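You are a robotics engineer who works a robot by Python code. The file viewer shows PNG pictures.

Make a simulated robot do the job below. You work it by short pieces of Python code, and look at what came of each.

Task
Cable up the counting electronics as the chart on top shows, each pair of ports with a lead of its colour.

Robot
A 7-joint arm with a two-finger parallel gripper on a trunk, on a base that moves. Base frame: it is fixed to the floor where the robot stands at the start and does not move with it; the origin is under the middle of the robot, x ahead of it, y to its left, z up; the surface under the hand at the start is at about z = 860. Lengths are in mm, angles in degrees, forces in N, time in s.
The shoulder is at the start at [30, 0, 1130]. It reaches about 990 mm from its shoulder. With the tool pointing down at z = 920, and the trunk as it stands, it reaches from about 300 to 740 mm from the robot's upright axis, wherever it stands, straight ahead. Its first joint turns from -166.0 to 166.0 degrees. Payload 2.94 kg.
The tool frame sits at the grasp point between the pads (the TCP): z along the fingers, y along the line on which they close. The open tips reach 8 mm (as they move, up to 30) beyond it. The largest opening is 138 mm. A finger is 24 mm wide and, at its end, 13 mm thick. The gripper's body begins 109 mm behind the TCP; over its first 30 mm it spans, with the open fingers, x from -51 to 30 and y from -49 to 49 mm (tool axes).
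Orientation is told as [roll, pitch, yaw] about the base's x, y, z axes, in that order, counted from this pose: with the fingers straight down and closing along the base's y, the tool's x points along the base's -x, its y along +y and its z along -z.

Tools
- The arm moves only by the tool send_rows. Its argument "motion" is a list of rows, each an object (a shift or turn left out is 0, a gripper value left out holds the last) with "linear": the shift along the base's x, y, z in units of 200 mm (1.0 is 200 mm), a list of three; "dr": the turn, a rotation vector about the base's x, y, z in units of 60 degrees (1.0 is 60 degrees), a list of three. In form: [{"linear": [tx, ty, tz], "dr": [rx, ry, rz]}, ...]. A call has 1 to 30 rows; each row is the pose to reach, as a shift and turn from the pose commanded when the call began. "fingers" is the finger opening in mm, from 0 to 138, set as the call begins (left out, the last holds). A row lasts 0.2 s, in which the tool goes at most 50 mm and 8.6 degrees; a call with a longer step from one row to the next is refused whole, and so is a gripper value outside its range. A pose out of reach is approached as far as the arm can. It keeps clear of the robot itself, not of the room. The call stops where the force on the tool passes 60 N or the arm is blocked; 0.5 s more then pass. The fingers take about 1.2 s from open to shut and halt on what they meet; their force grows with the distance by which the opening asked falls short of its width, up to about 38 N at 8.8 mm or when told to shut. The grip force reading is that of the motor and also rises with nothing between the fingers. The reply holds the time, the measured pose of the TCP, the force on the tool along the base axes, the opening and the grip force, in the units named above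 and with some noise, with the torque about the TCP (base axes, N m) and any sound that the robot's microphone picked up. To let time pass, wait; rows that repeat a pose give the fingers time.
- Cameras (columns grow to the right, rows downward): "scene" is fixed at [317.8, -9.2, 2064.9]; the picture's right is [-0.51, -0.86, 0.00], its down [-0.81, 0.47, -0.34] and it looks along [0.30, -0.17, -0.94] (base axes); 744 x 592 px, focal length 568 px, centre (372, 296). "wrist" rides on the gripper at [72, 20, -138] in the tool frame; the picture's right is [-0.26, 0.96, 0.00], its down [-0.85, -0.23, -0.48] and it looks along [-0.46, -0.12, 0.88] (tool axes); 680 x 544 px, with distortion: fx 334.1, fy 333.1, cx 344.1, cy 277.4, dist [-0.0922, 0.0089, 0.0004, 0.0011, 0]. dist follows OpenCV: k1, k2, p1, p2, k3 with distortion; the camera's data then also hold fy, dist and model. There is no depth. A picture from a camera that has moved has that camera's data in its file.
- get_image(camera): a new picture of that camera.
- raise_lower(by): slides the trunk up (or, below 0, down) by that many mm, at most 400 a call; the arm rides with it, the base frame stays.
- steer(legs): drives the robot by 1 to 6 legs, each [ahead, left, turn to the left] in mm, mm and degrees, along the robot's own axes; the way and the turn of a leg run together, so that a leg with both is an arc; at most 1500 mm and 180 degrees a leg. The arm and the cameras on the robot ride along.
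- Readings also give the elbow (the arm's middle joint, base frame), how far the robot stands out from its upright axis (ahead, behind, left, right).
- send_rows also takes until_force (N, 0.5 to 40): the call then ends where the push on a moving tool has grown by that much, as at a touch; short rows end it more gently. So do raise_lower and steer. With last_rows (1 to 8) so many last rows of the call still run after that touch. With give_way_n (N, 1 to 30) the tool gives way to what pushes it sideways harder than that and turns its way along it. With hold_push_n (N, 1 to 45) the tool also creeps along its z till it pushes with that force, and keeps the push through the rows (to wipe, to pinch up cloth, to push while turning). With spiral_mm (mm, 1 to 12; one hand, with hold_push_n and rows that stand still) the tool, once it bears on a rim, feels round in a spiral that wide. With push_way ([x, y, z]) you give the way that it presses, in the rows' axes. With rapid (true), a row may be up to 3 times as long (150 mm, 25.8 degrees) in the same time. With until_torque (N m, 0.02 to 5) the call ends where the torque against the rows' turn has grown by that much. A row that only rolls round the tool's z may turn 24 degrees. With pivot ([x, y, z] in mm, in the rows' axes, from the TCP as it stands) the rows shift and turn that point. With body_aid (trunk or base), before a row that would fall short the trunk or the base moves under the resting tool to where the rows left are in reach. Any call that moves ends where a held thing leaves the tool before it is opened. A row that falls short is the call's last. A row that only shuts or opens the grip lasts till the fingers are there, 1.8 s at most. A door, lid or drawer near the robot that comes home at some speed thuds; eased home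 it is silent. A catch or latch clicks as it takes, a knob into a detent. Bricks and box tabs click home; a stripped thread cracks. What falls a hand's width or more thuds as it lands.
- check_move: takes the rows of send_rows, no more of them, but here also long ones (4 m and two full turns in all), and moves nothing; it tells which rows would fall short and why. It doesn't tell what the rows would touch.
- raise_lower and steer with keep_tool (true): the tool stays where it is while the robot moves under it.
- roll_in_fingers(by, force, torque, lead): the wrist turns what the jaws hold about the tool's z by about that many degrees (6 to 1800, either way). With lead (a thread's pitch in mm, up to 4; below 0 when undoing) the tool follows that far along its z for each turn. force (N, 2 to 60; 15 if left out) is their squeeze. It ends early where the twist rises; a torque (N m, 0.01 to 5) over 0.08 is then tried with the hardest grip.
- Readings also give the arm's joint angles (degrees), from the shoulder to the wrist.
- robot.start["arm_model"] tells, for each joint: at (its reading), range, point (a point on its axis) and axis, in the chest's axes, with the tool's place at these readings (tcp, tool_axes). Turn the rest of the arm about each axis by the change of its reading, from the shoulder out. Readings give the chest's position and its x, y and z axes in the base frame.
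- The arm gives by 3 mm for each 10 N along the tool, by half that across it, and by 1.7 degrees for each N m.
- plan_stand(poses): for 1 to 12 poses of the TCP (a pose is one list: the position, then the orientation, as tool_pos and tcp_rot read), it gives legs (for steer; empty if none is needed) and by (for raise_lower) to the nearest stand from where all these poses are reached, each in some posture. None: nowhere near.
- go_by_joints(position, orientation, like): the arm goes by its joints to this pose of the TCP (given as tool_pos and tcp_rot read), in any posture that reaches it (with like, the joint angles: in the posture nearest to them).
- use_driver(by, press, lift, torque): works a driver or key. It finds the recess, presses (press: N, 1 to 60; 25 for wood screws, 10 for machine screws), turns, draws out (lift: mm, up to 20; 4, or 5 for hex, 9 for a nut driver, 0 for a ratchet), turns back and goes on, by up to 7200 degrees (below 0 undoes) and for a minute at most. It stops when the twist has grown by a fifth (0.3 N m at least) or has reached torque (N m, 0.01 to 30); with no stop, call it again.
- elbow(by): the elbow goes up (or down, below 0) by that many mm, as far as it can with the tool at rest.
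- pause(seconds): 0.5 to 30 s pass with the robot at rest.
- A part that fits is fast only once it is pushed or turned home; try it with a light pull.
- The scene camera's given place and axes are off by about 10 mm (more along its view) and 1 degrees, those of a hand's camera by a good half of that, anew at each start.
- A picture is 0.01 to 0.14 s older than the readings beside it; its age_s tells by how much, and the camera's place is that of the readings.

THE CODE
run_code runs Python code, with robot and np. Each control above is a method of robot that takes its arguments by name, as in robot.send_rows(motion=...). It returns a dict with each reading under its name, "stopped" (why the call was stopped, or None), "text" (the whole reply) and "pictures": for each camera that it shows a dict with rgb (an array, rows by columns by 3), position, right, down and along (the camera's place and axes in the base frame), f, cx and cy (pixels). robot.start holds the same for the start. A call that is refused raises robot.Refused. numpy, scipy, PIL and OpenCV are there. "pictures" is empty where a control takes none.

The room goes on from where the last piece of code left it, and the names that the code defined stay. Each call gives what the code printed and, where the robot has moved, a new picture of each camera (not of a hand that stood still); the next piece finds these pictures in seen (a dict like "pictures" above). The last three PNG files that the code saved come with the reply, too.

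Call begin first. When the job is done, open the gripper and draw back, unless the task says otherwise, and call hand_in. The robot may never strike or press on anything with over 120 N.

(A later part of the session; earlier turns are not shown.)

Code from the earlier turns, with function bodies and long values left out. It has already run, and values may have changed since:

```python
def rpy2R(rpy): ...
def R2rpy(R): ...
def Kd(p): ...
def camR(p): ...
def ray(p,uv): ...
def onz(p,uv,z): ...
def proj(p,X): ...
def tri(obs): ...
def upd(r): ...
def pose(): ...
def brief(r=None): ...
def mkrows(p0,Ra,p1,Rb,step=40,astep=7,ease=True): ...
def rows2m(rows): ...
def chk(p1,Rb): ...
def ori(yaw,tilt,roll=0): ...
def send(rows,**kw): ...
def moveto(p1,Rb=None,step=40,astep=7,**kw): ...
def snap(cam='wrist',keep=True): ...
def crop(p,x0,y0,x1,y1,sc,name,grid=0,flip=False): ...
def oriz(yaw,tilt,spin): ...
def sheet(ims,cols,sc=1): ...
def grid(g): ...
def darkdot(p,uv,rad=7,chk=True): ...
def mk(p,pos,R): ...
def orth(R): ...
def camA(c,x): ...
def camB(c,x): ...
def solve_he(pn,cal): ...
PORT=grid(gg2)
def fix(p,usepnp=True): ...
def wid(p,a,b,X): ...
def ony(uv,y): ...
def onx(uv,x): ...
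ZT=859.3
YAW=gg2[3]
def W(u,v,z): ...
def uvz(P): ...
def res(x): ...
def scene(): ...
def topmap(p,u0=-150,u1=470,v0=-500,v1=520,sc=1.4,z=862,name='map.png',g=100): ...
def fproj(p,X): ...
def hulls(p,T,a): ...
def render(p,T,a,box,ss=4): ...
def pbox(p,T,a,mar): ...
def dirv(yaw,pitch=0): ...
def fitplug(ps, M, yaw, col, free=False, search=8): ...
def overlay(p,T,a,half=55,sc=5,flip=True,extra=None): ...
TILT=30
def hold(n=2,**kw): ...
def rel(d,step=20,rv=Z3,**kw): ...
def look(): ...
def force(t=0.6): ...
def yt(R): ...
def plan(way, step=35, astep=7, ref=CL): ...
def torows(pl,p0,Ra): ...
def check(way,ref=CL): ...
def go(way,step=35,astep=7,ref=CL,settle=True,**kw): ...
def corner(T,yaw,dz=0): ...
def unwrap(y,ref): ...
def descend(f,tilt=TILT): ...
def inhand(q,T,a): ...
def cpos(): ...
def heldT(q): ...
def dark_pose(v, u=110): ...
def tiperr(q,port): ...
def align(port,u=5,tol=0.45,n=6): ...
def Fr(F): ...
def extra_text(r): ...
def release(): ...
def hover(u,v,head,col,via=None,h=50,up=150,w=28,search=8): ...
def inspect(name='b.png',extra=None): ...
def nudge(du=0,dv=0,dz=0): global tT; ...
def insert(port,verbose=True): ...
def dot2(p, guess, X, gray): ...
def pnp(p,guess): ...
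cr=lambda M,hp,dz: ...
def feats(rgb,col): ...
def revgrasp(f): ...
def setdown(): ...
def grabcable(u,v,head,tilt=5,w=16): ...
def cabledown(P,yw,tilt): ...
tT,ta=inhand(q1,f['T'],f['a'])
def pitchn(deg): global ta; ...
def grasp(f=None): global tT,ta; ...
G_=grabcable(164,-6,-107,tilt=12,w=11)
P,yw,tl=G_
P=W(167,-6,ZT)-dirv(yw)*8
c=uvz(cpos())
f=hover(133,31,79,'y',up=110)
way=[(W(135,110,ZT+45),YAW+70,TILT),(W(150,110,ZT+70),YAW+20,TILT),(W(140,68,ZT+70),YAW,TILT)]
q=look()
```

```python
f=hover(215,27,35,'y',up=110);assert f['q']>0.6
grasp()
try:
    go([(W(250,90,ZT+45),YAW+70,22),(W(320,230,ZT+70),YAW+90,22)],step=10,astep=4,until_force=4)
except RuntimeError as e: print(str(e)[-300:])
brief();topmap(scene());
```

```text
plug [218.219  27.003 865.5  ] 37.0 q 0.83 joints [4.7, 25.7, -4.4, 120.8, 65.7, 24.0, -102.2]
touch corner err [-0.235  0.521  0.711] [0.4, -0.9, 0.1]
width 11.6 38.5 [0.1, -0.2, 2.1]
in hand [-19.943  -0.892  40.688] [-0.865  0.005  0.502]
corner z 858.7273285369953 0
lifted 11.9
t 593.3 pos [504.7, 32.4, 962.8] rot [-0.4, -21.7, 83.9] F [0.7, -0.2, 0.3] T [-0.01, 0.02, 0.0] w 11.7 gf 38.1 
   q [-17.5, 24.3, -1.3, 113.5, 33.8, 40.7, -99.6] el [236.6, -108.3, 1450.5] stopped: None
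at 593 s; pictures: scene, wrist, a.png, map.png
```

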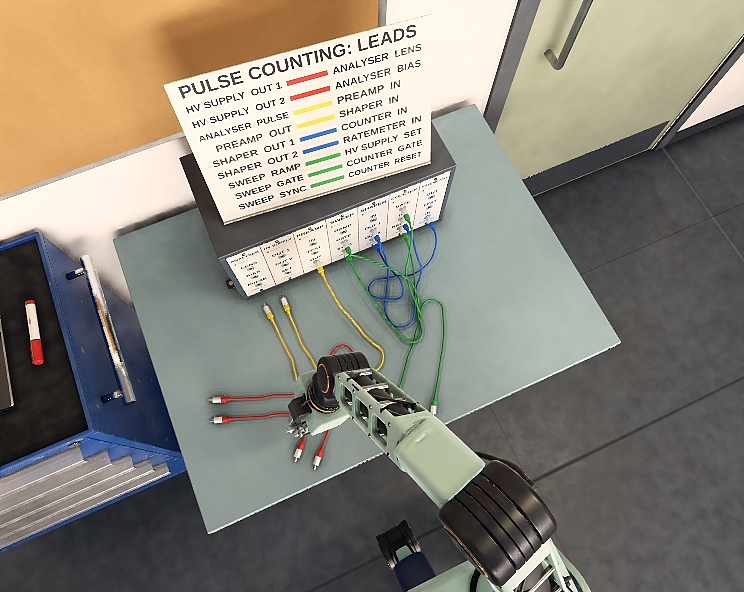

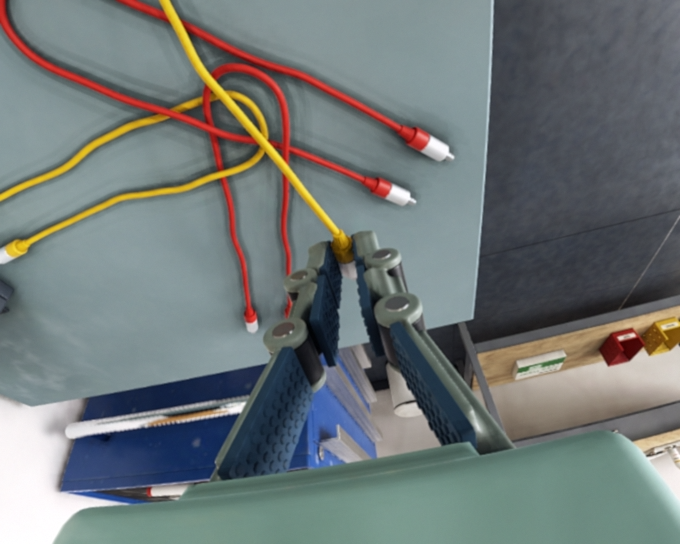

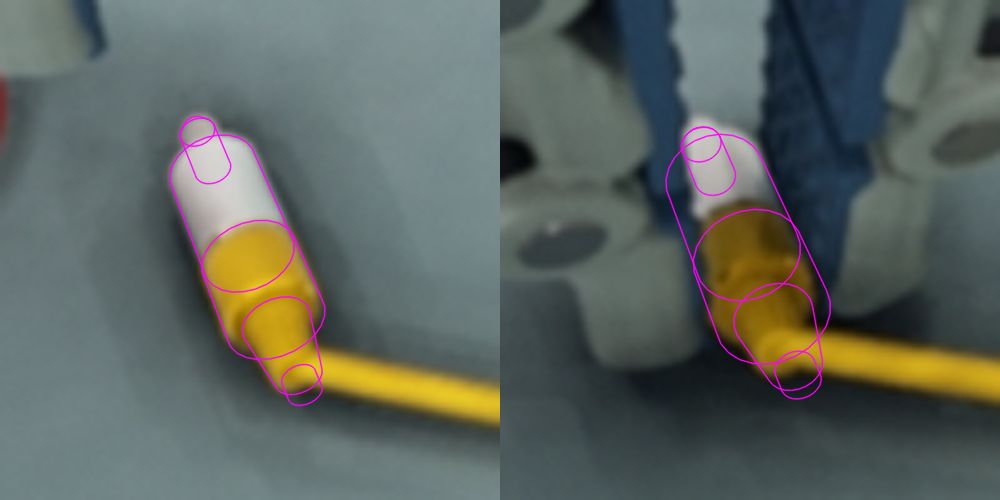

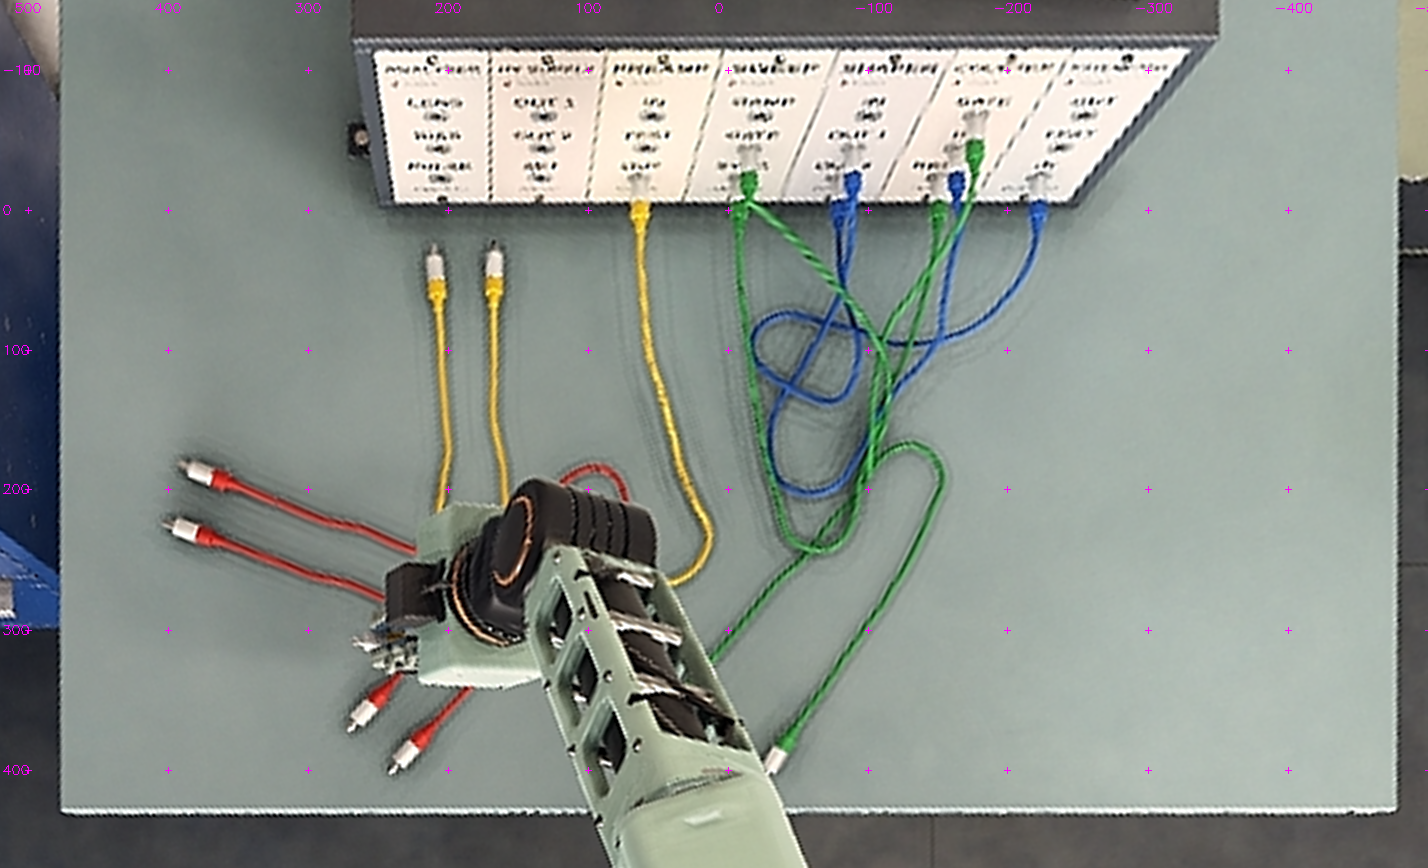

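```python
way=[(W(300,160,ZT+220),YAW+60,15),(W(280,20,ZT+230),YAW+15,15),(W(260,-68,ZT+190),YAW,22)]
print(check(way));go(way,step=15,astep=4,settle=False)
go([(dark_pose(-68,215),YAW,TILT)],ref=tT,step=14);q=inspect();brief()
```

```text
every row is in reach
t 601.6 pos [539.5, -271.0, 1026.0] rot [0.3, -30.0, -6.2] F [0.1, 0.6, -0.9] T [0.02, 0.04, 0.0] w 11.9 gf 37.9 
   q [-4.8, 9.8, -17.8, 126.2, 32.4, 17.5, -40.9] el [155.2, -159.4, 1487.7] stopped: None
at 602 s; pictures: scene, wrist, b.png
```

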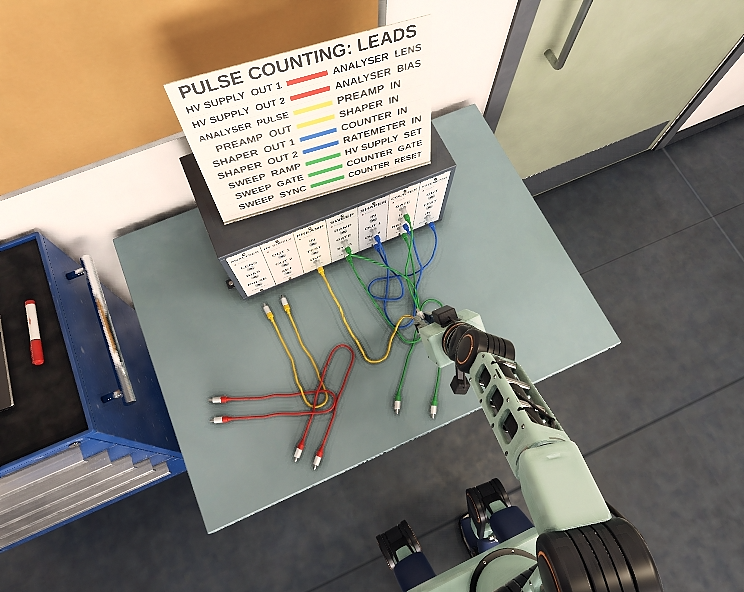

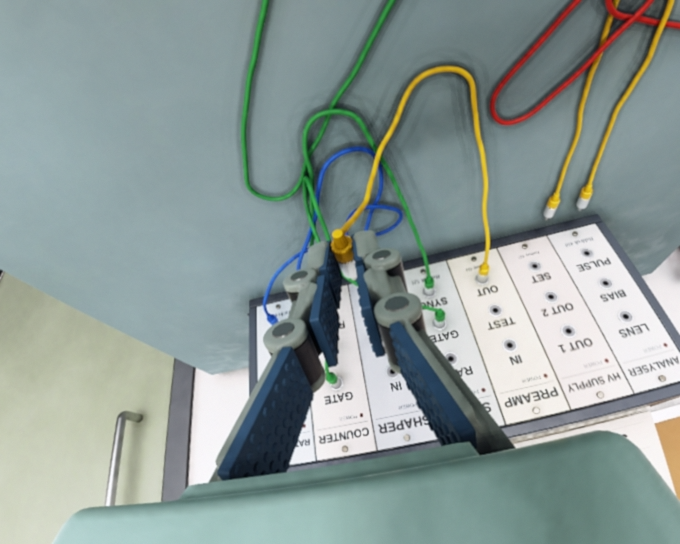

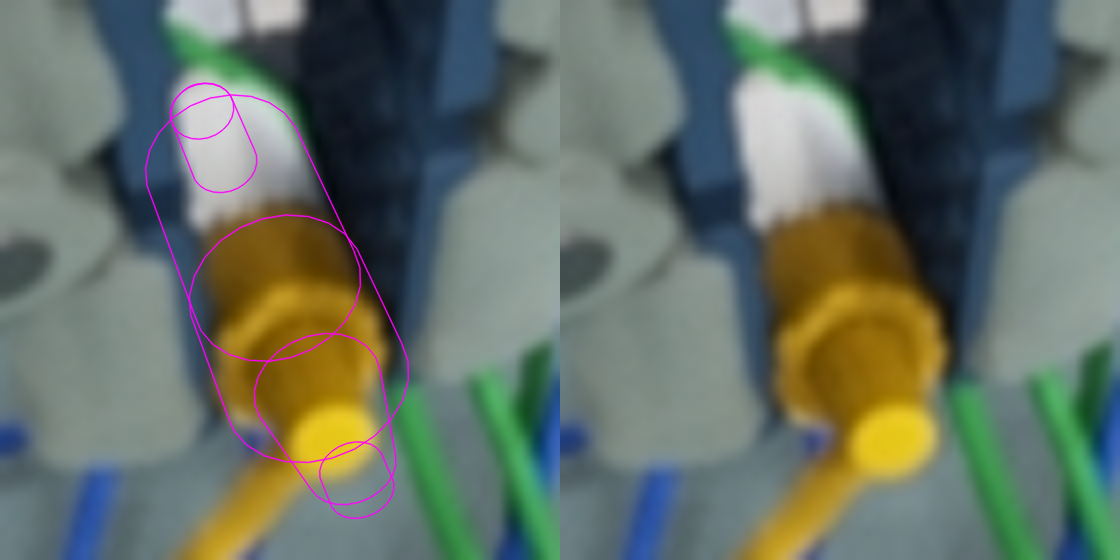

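```python
nudge(du=0.8,dz=0.6)
q=insert(PORT[4][0])
go([(W(130,-68,ZT+250),YAW,TILT),(W(330,60,ZT+200),YAW+10,10)]);upd(robot.pause(seconds=1));brief()
q=look();topmap(q,u0=-50,u1=430,v0=-250,v1=430,sc=2,name='b.png',g=50);
```

```text
align [ 8.807  0.299 -0.39 ] [-0.143  0.018] 7
  align [ 4.588  0.282 -0.357] [-0.15  -0.026] 7
  align [ 4.358  0.514 -0.2  ] [-0.119 -0.012] 7
  align [ 3.825 -0.865  0.752] [-0.119 -0.023] 7
  align [ 4.34   0.523 -0.362] [-0.115 -0.007] 7
  align [ 4.776 -0.468 -0.354] [-0.13   0.011] 7
   [ 1.9 -0.4  0.4] [-0.1 -0.1] [-0.7  0.7 -0.3] 11.9 []
   [ 0.5 -0.3  0.5] [-0.2 -0.1] [ 0.8 -1.4  0. ] 11.9 []
   [-1.3 -0.4  0.6] [-0.1 -0.2] [ 3.1 -1.1 -0.2] 11.9 []
   [-2.7 -0.4  0.6] [-0.1 -0.4] [ 6.3 -0.2  0.3] 11.9 []
   [-3.5 -0.3  0.5] [-0.2 -0.7] [ 8.8 -0.6  0.8] 11.9 []
   [-6.9 -0.4  0.5] [-0.1 -0.7] [ 7.6 -0.6  0.2] 11.9 ['heard: snap']
   [-7.9 -0.4  0.5] [-0.2 -0.6] [ 8.2 -0.4  0.6] 11.9 []
   [-7.9 -0.4  0.5] [-0.2  0.1] [-1.2 -0.6 -1.3] 11.9 []
   [-7.9 -0.4  0.5] [-0.2  0.2] [-4.8 -1.1 -0.8] 11.9 []
pull test True depth -7.9 -7.9
t 623.0 pos [484.1, -133.7, 1091.5] rot [0.2, -9.8, 3.8] F [-0.9, -0.5, 0.3] T [-0.01, 0.03, 0.02] w 25.6 gf 0.0 
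   q [-32.3, 3.5, -25.7, 115.1, 2.7, 52.1, -4.9] el [114.7, -136.5, 1495.4] stopped: None
at 623 s; pictures: scene, wrist, a.png, b.png
```

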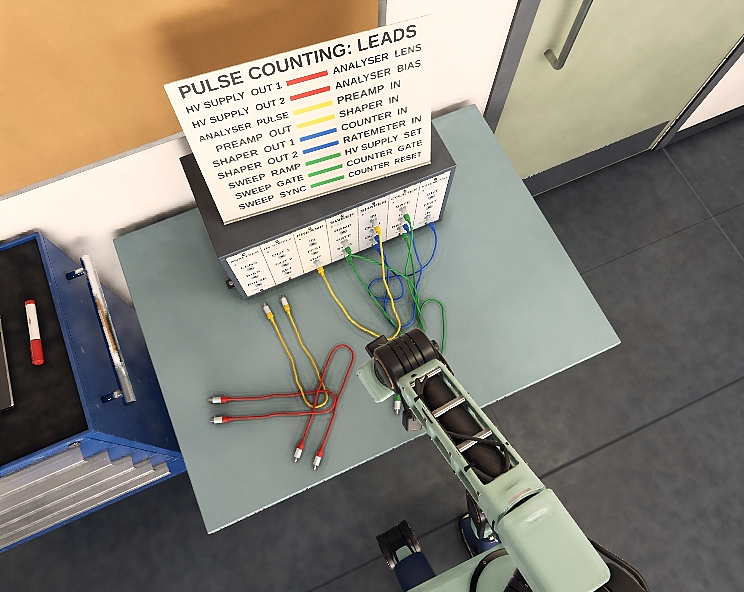

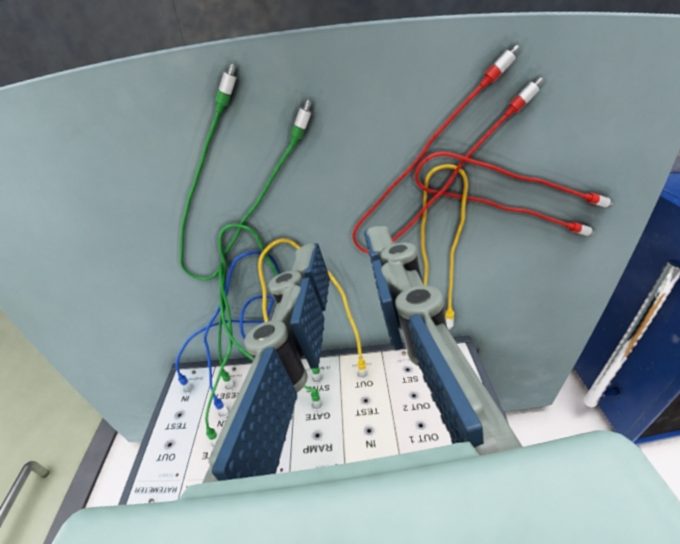

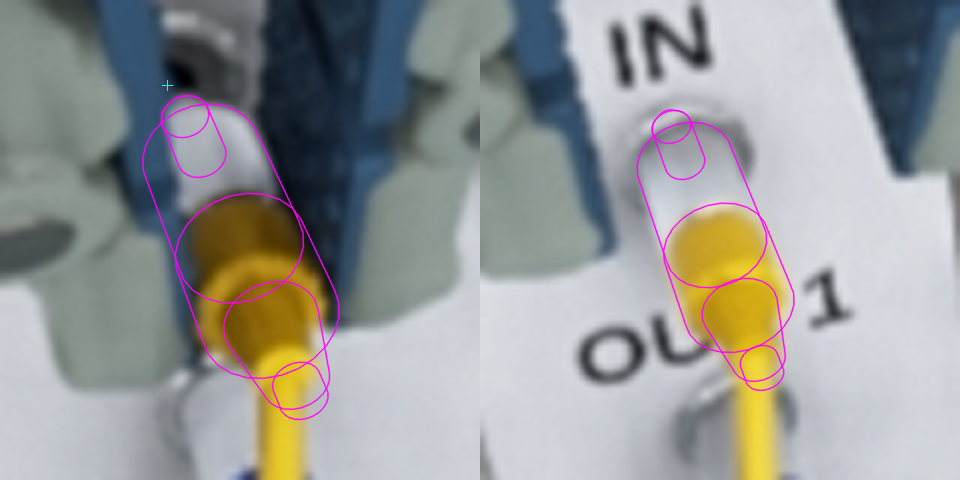

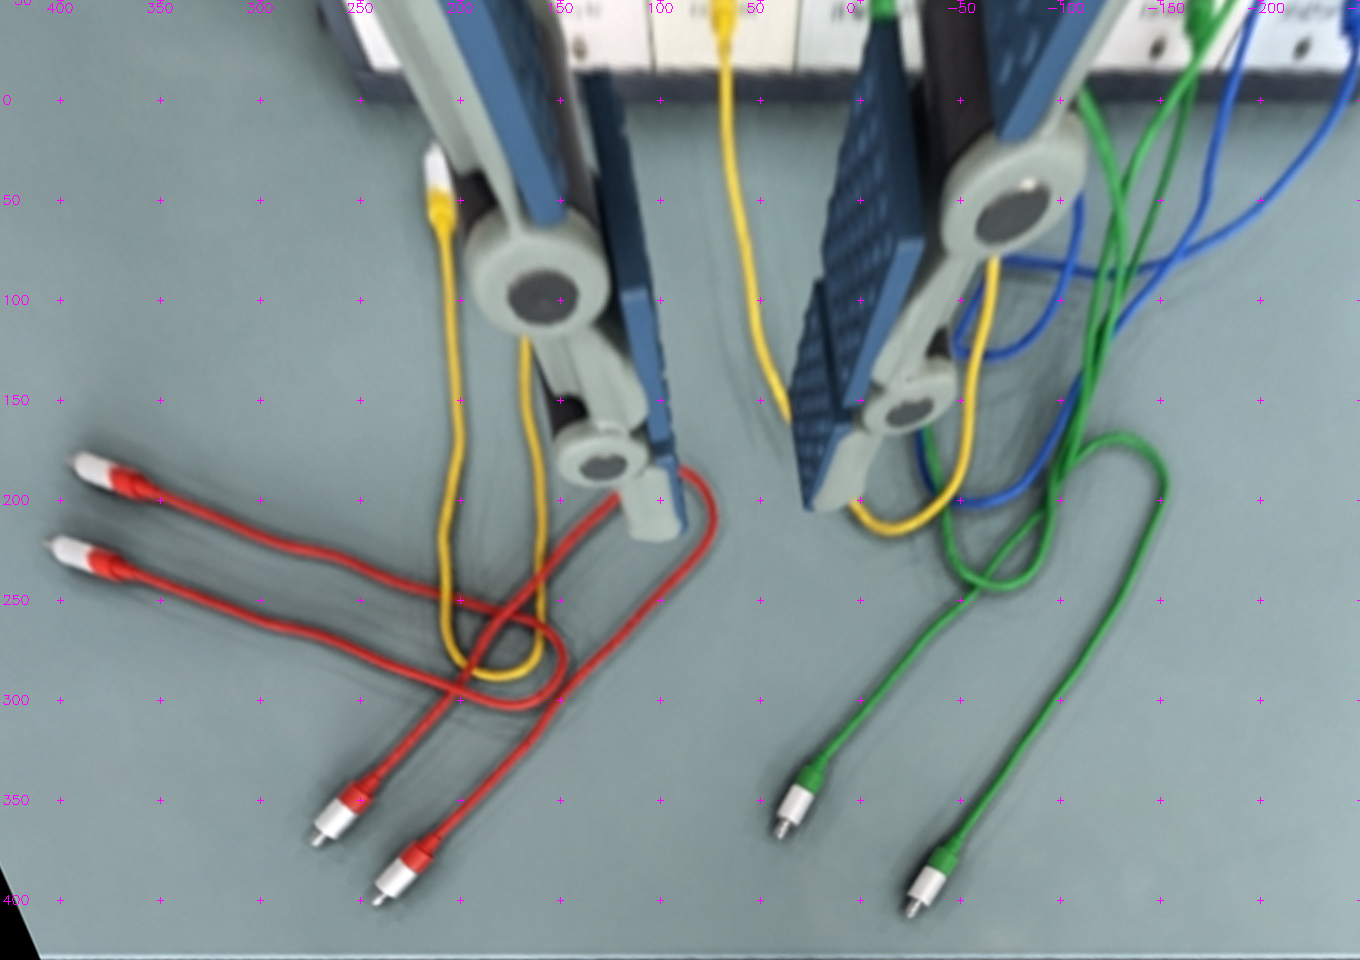

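```python
f=hover(47,168,0,'y',up=120,via=[(W(150,168,ZT+150),YAW,20)]);assert f['q']>0.6
grasp()
way=[(W(90,160,ZT+70),YAW,TILT),(W(170,100,ZT+150),YAW,TILT)]
go(way,step=12,astep=4,settle=False)
go([(dark_pose(68,180),YAW,TILT)],ref=tT,step=14);q=inspect();brief();topmap(scene());
```

```text
plug [ 51.023 167.567 865.5  ] -1.0 q 0.92 joints [-30.3, 46.5, -20.8, 84.3, 13.3, 22.9, 8.8]
touch corner err [ 0.739  0.809 -0.289] [-0.9, -0.5, 0.4]
width 11.8 37.8 [0.4, 1.8, 2.2]
in hand [-21.974  -1.098  40.818] [-0.868 -0.001  0.497]
corner z 858.0033488666013 0
lifted 11.8
t 639.6 pos [586.7, -139.9, 1001.2] rot [0.4, -30.1, -6.6] F [-0.3, 0.0, -0.5] T [0.02, 0.03, 0.01] w 11.8 gf 37.8 
   q [-28.9, 17.1, -22.2, 122.1, 9.3, 12.2, 0.9] el [190.3, -102.9, 1469.4] stopped: None
at 640 s; pictures: scene, wrist, a.png, b.png, map.png
```

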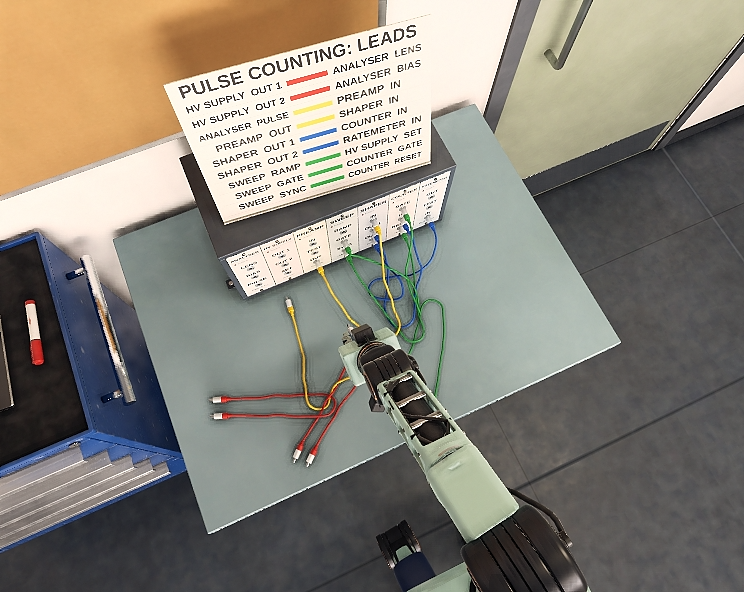

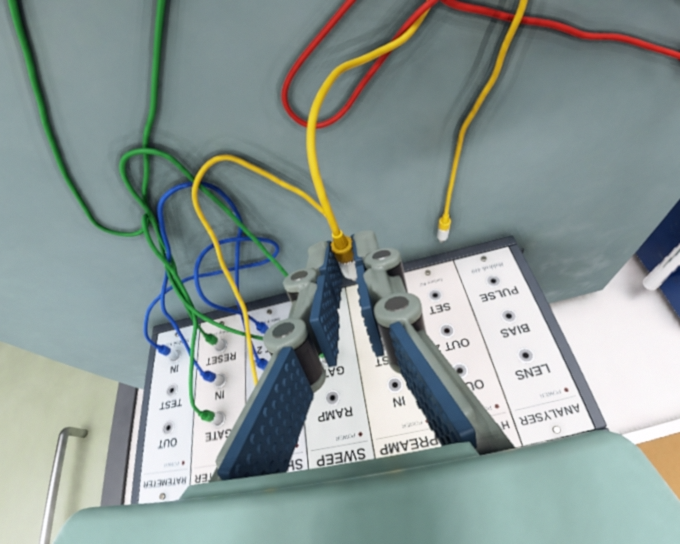

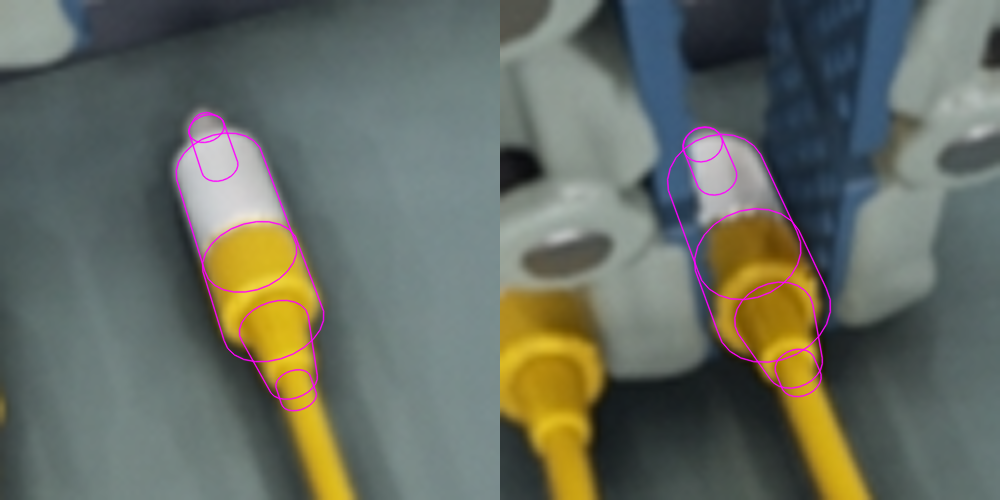

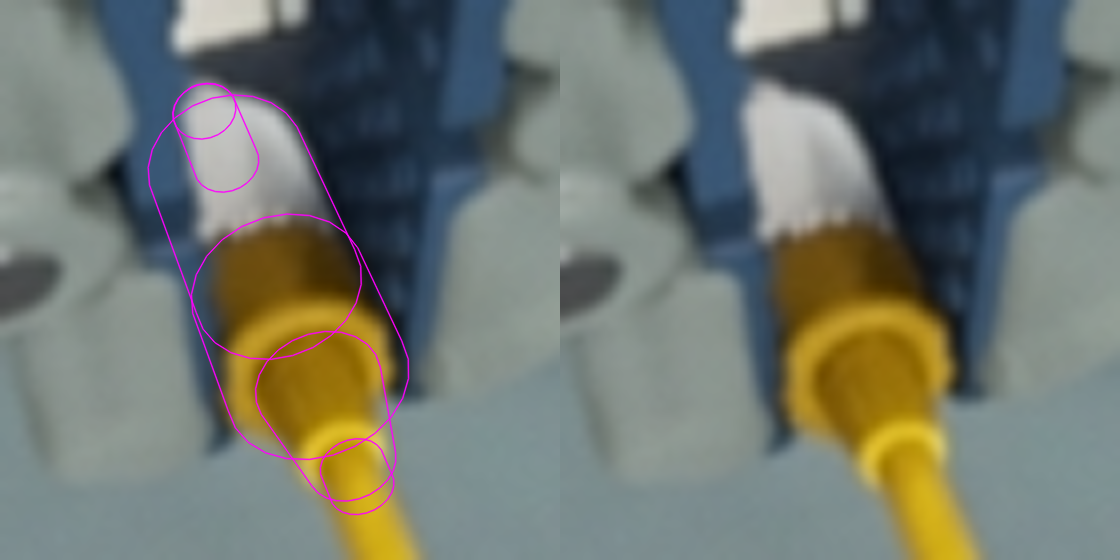

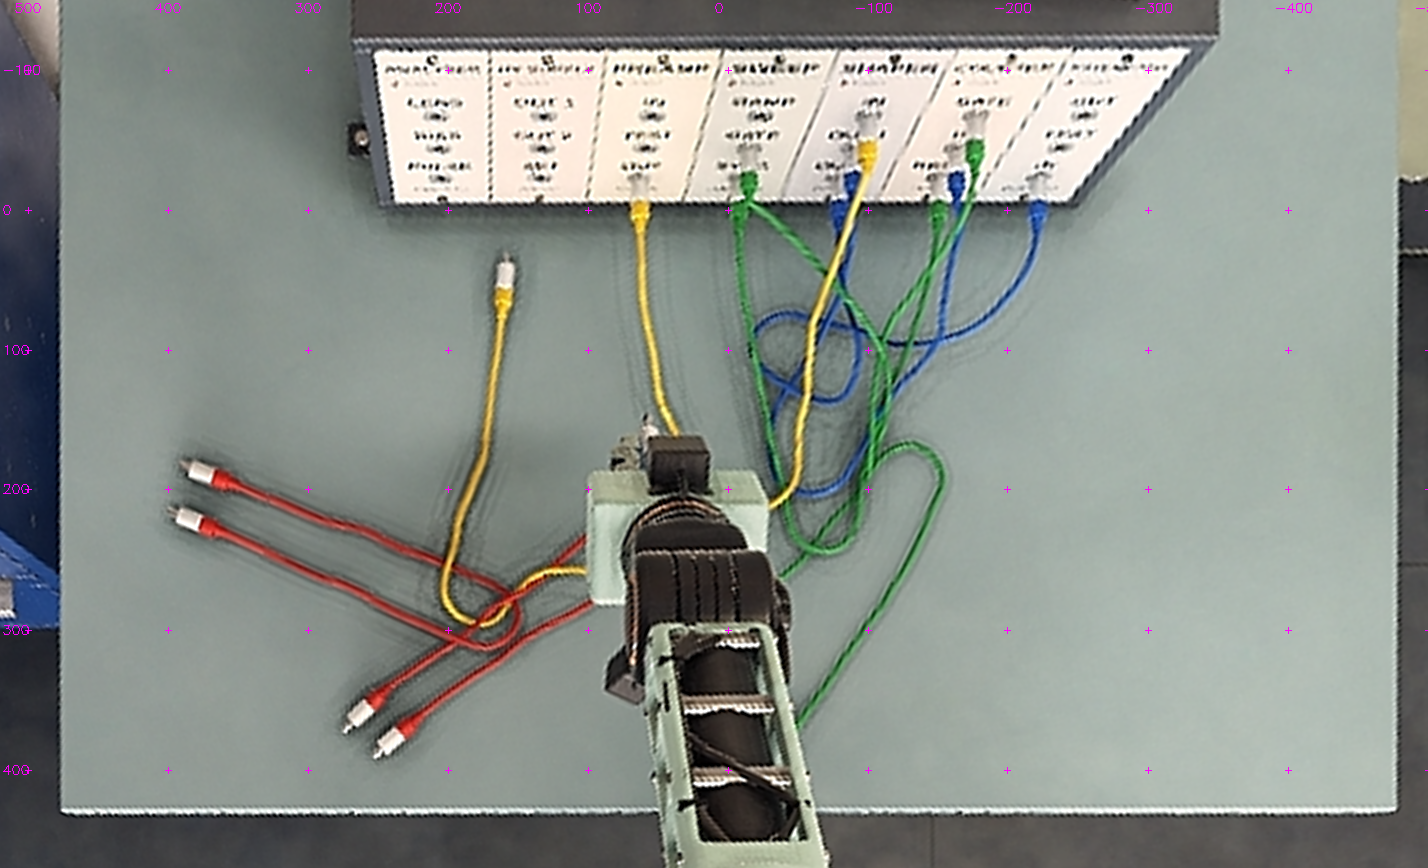

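```python
q=insert(PORT[2][0])
go([(W(130,68,ZT+250),YAW,TILT),(W(260,190,ZT+200),YAW,10)]);upd(robot.pause(seconds=1));brief()
q=look();topmap(q,u0=-50,u1=430,v0=-200,v1=480,sc=2,name='b.png',g=50);
```

```text
align [ 7.485 -0.151  0.312] [0.056 0.553] 9
  align [ 4.591  0.283 -0.636] [0.056 0.56 ] 9
  align [4.57  0.217 0.442] [0.05  0.547] 9
  align [4.581 0.259 0.379] [0.054 0.548] 9
  align [4.581 0.251 0.369] [0.054 0.545] 9
   [1.8 0.2 0.1] [0.  0.5] [-0.1 -0.1  0.5] 11.8 []
   [-0.5 -0.5  0.1] [-0.   0.5] [ 1.3 -0.2 -1.7] 11.8 []
   [-2.  -0.5  0.1] [-0.1  0.3] [ 4.3 -0.6 -0.2] 11.8 []
   [-3.3 -0.5  0.1] [-0.2  0.1] [ 5.8 -1.1  0.1] 11.8 []
   [-4.1 -0.5  0.1] [-0.1 -0.1] [ 8.8 -0.8  1. ] 11.8 []
   [-6.8 -0.4 -0.2] [-0.2 -0.1] [ 8.  -1.8  0.4] 11.8 []
   [-9.1 -0.4 -0.2] [-0.1 -0.2] [ 8.8 -0.9 -0.6] 11.8 ['heard: snap']
   [-9.2 -0.4 -0.3] [-0.1 -0.4] [11.6 -0.6  0.5] 11.8 []
   [-9.1 -0.4 -0.1] [-0.   0.5] [-2.4 -0.1 -0.4] 11.8 []
   [-9.1 -0.4 -0.1] [-0.   0.7] [-4.6  0.  -1. ] 11.8 []
pull test True depth -9.2 -9.1
t 661.5 pos [570.0, -12.4, 1091.4] rot [0.0, -9.7, -6.4] F [-0.2, -0.4, 0.3] T [0.02, 0.03, 0.0] w 25.6 gf 0.0 
   q [-38.2, 19.9, -19.5, 94.4, 3.8, 57.8, 18.6] el [194.2, -72.0, 1465.4] stopped: None
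at 662 s; pictures: scene, wrist, a.png, b.png
```

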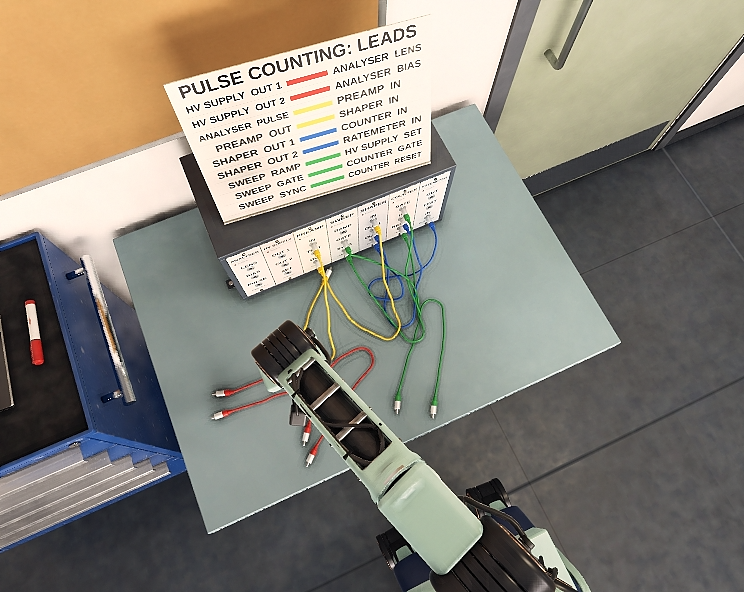

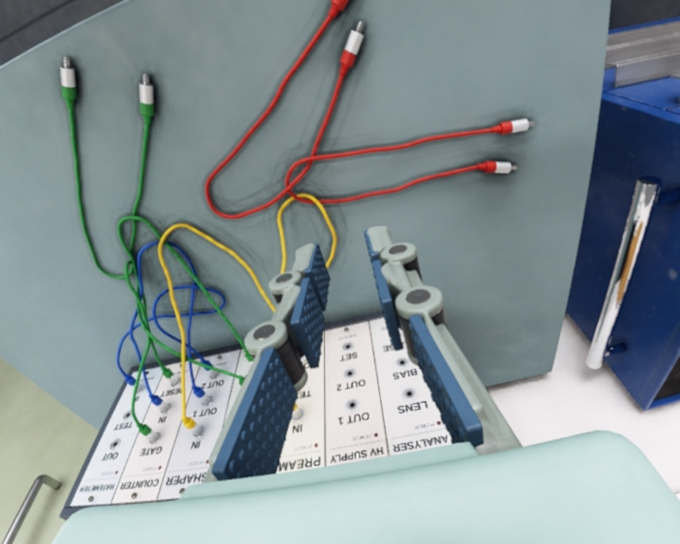

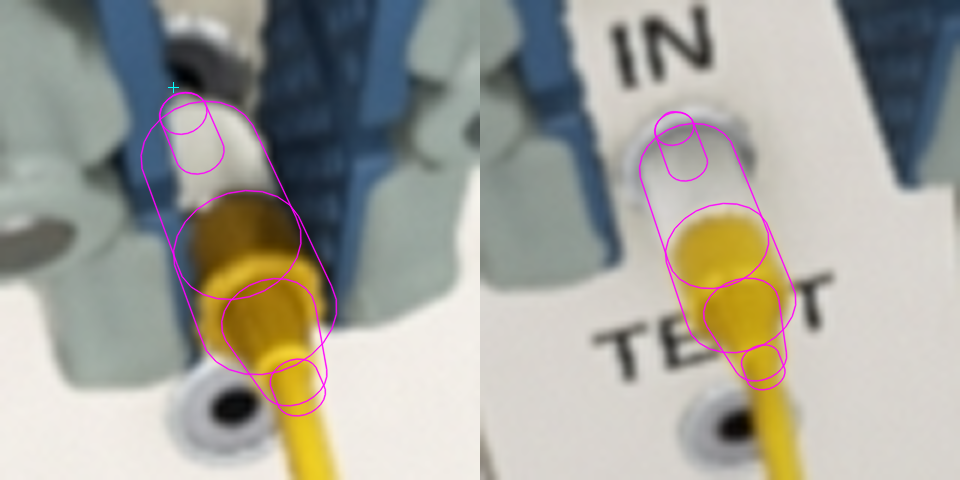

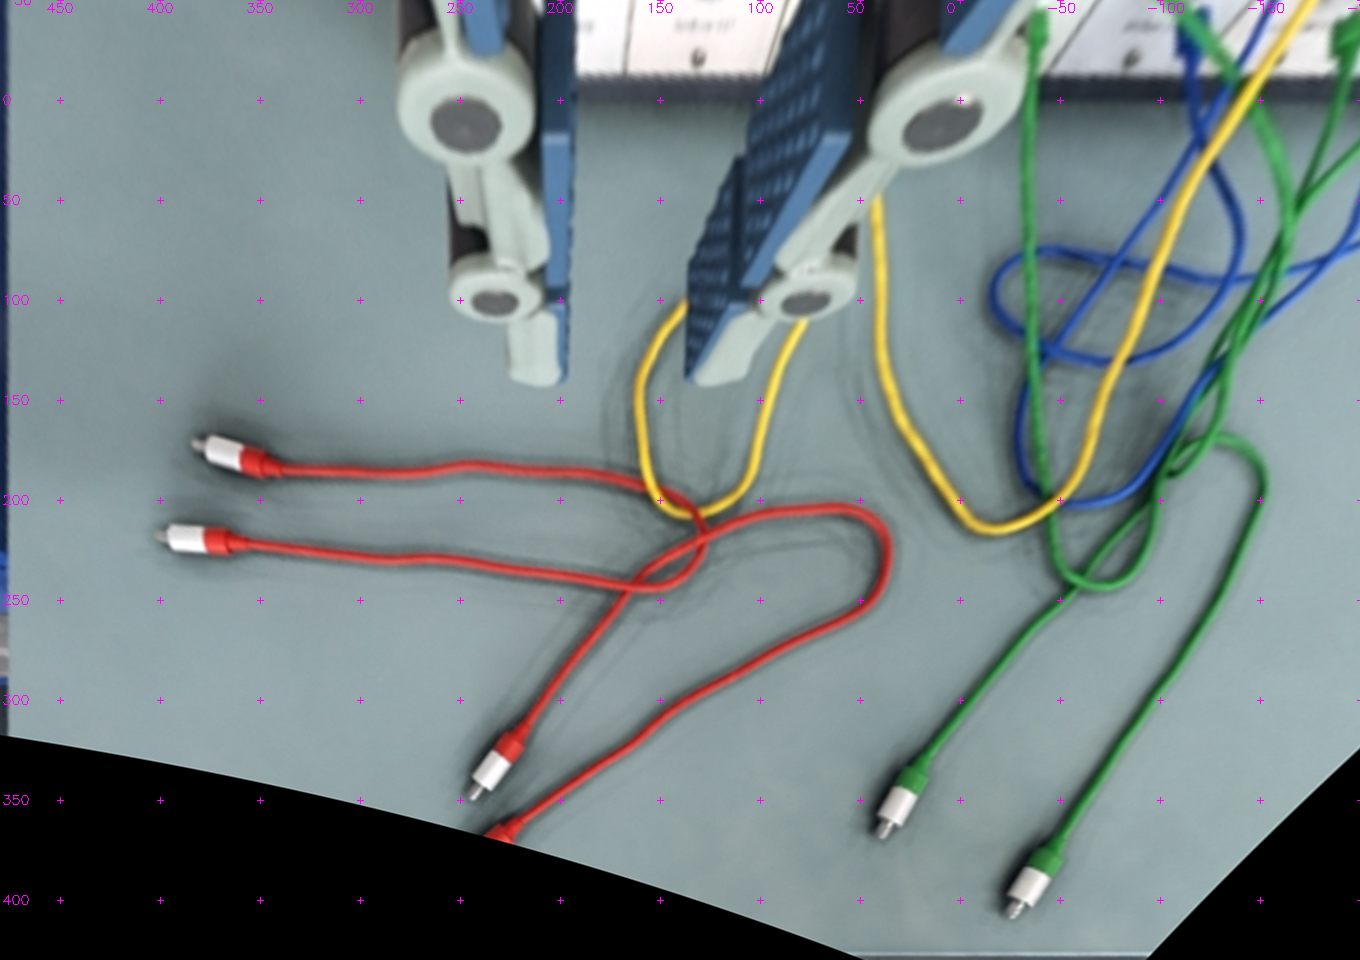

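```python
go([(W(150,170,ZT+120),YAW-10,10)]);q=look();topmap(q,u0=-30,u1=300,v0=-20,v1=300,sc=4,name='a.png',g=20);
go([(W(160,200,ZT+120),YAW-45,12)]);q=look();topmap(q,u0=-30,u1=300,v0=-20,v1=300,sc=4,name='b.png',g=20);
```

```text
at 665 s; pictures: scene, wrist, a.png, b.png
```

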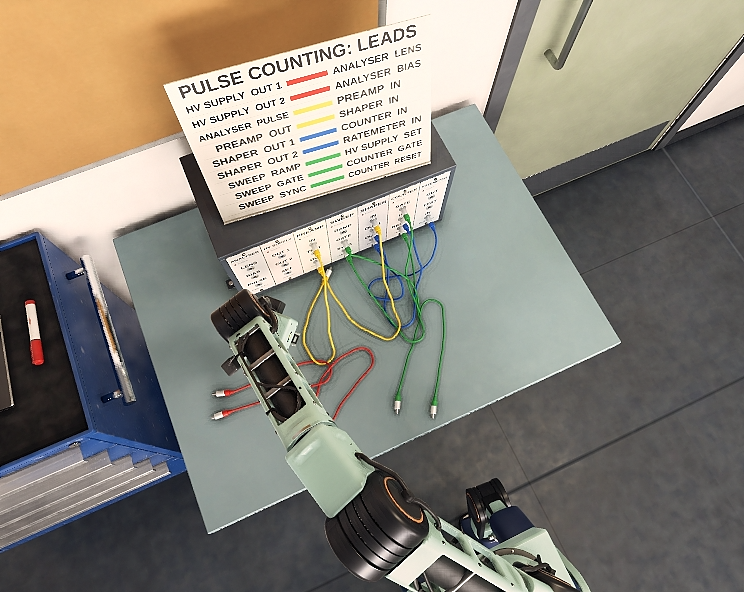

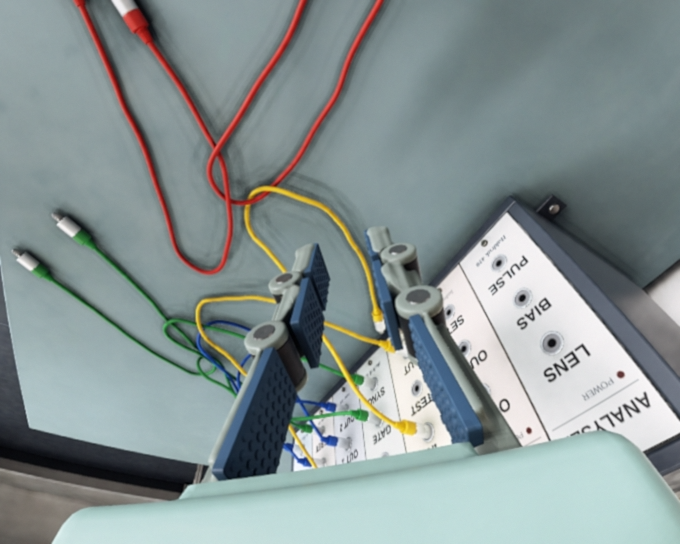

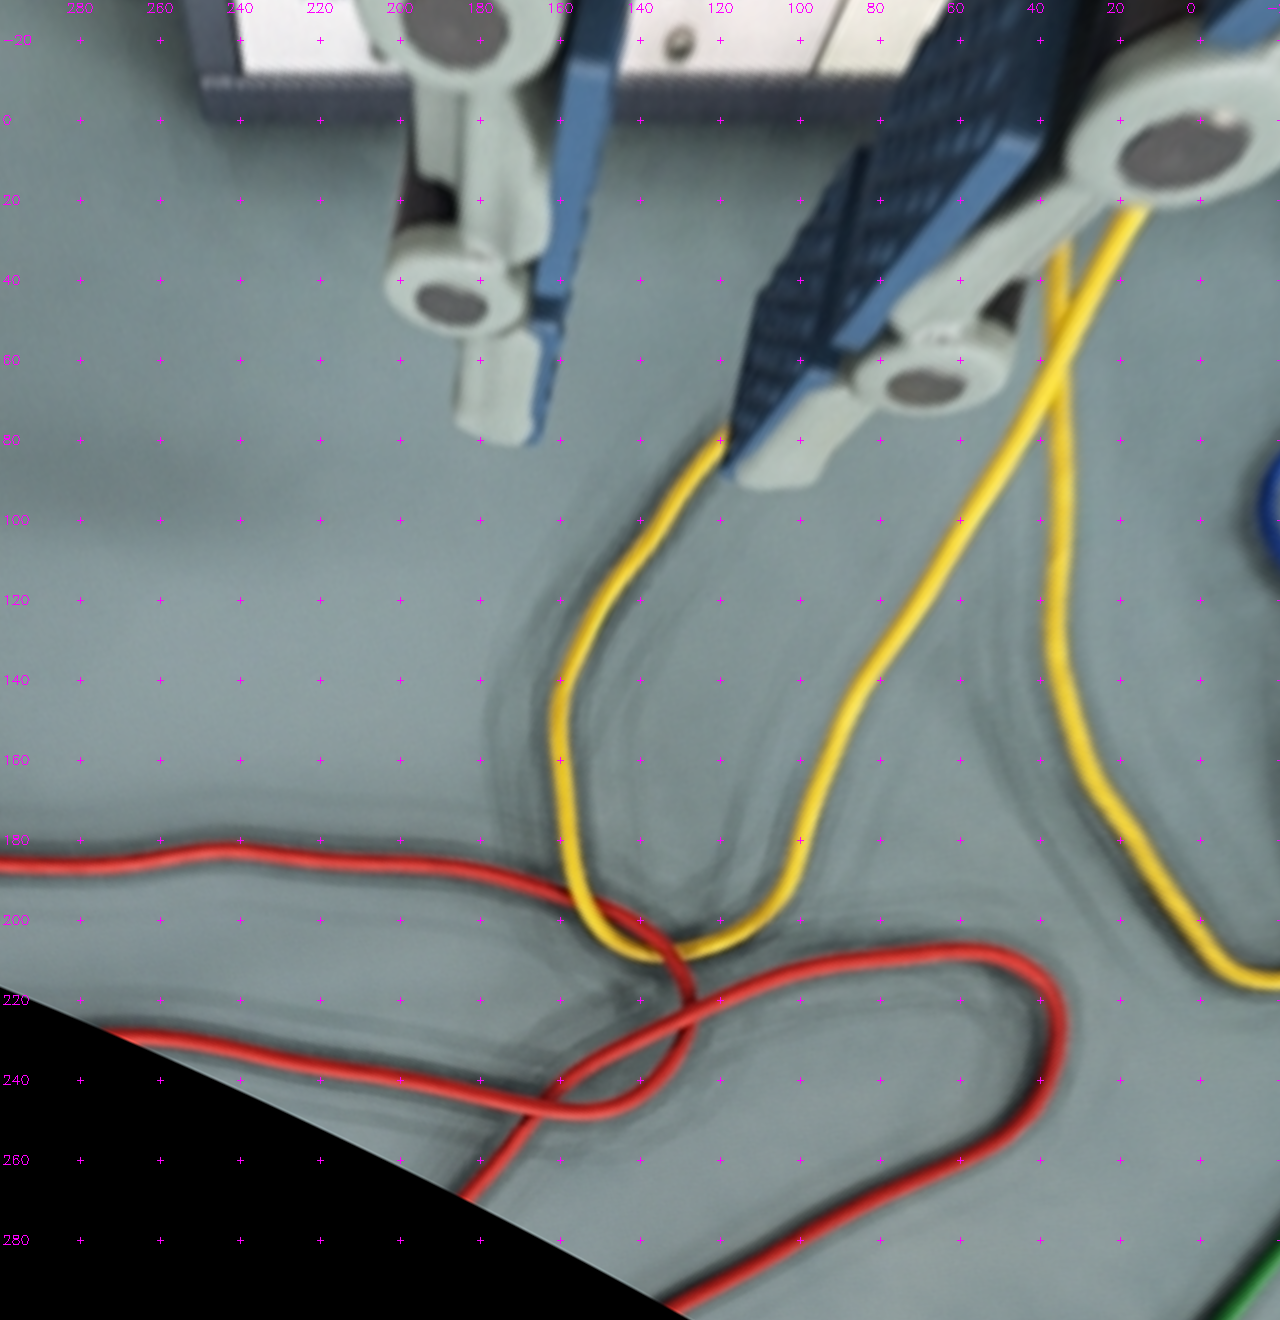

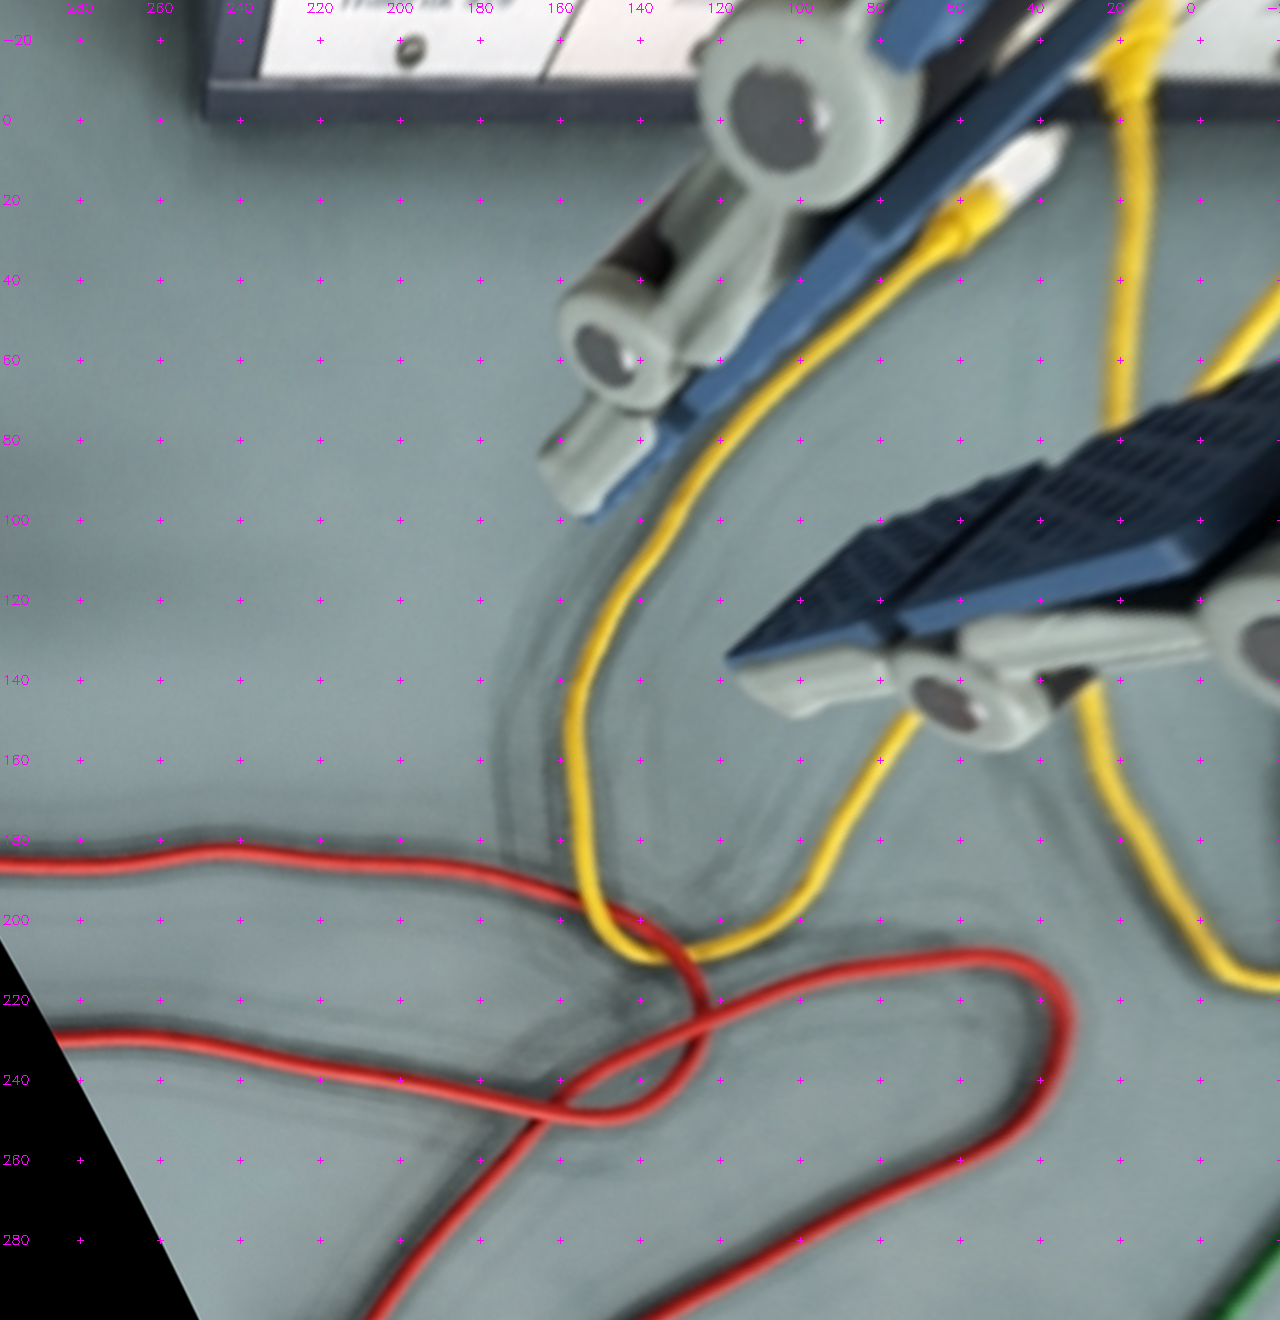

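```python
G_=grabcable(125,151,-27,tilt=15,w=18)
```

```text
at 666 s; pictures: scene, wrist, a.png
```

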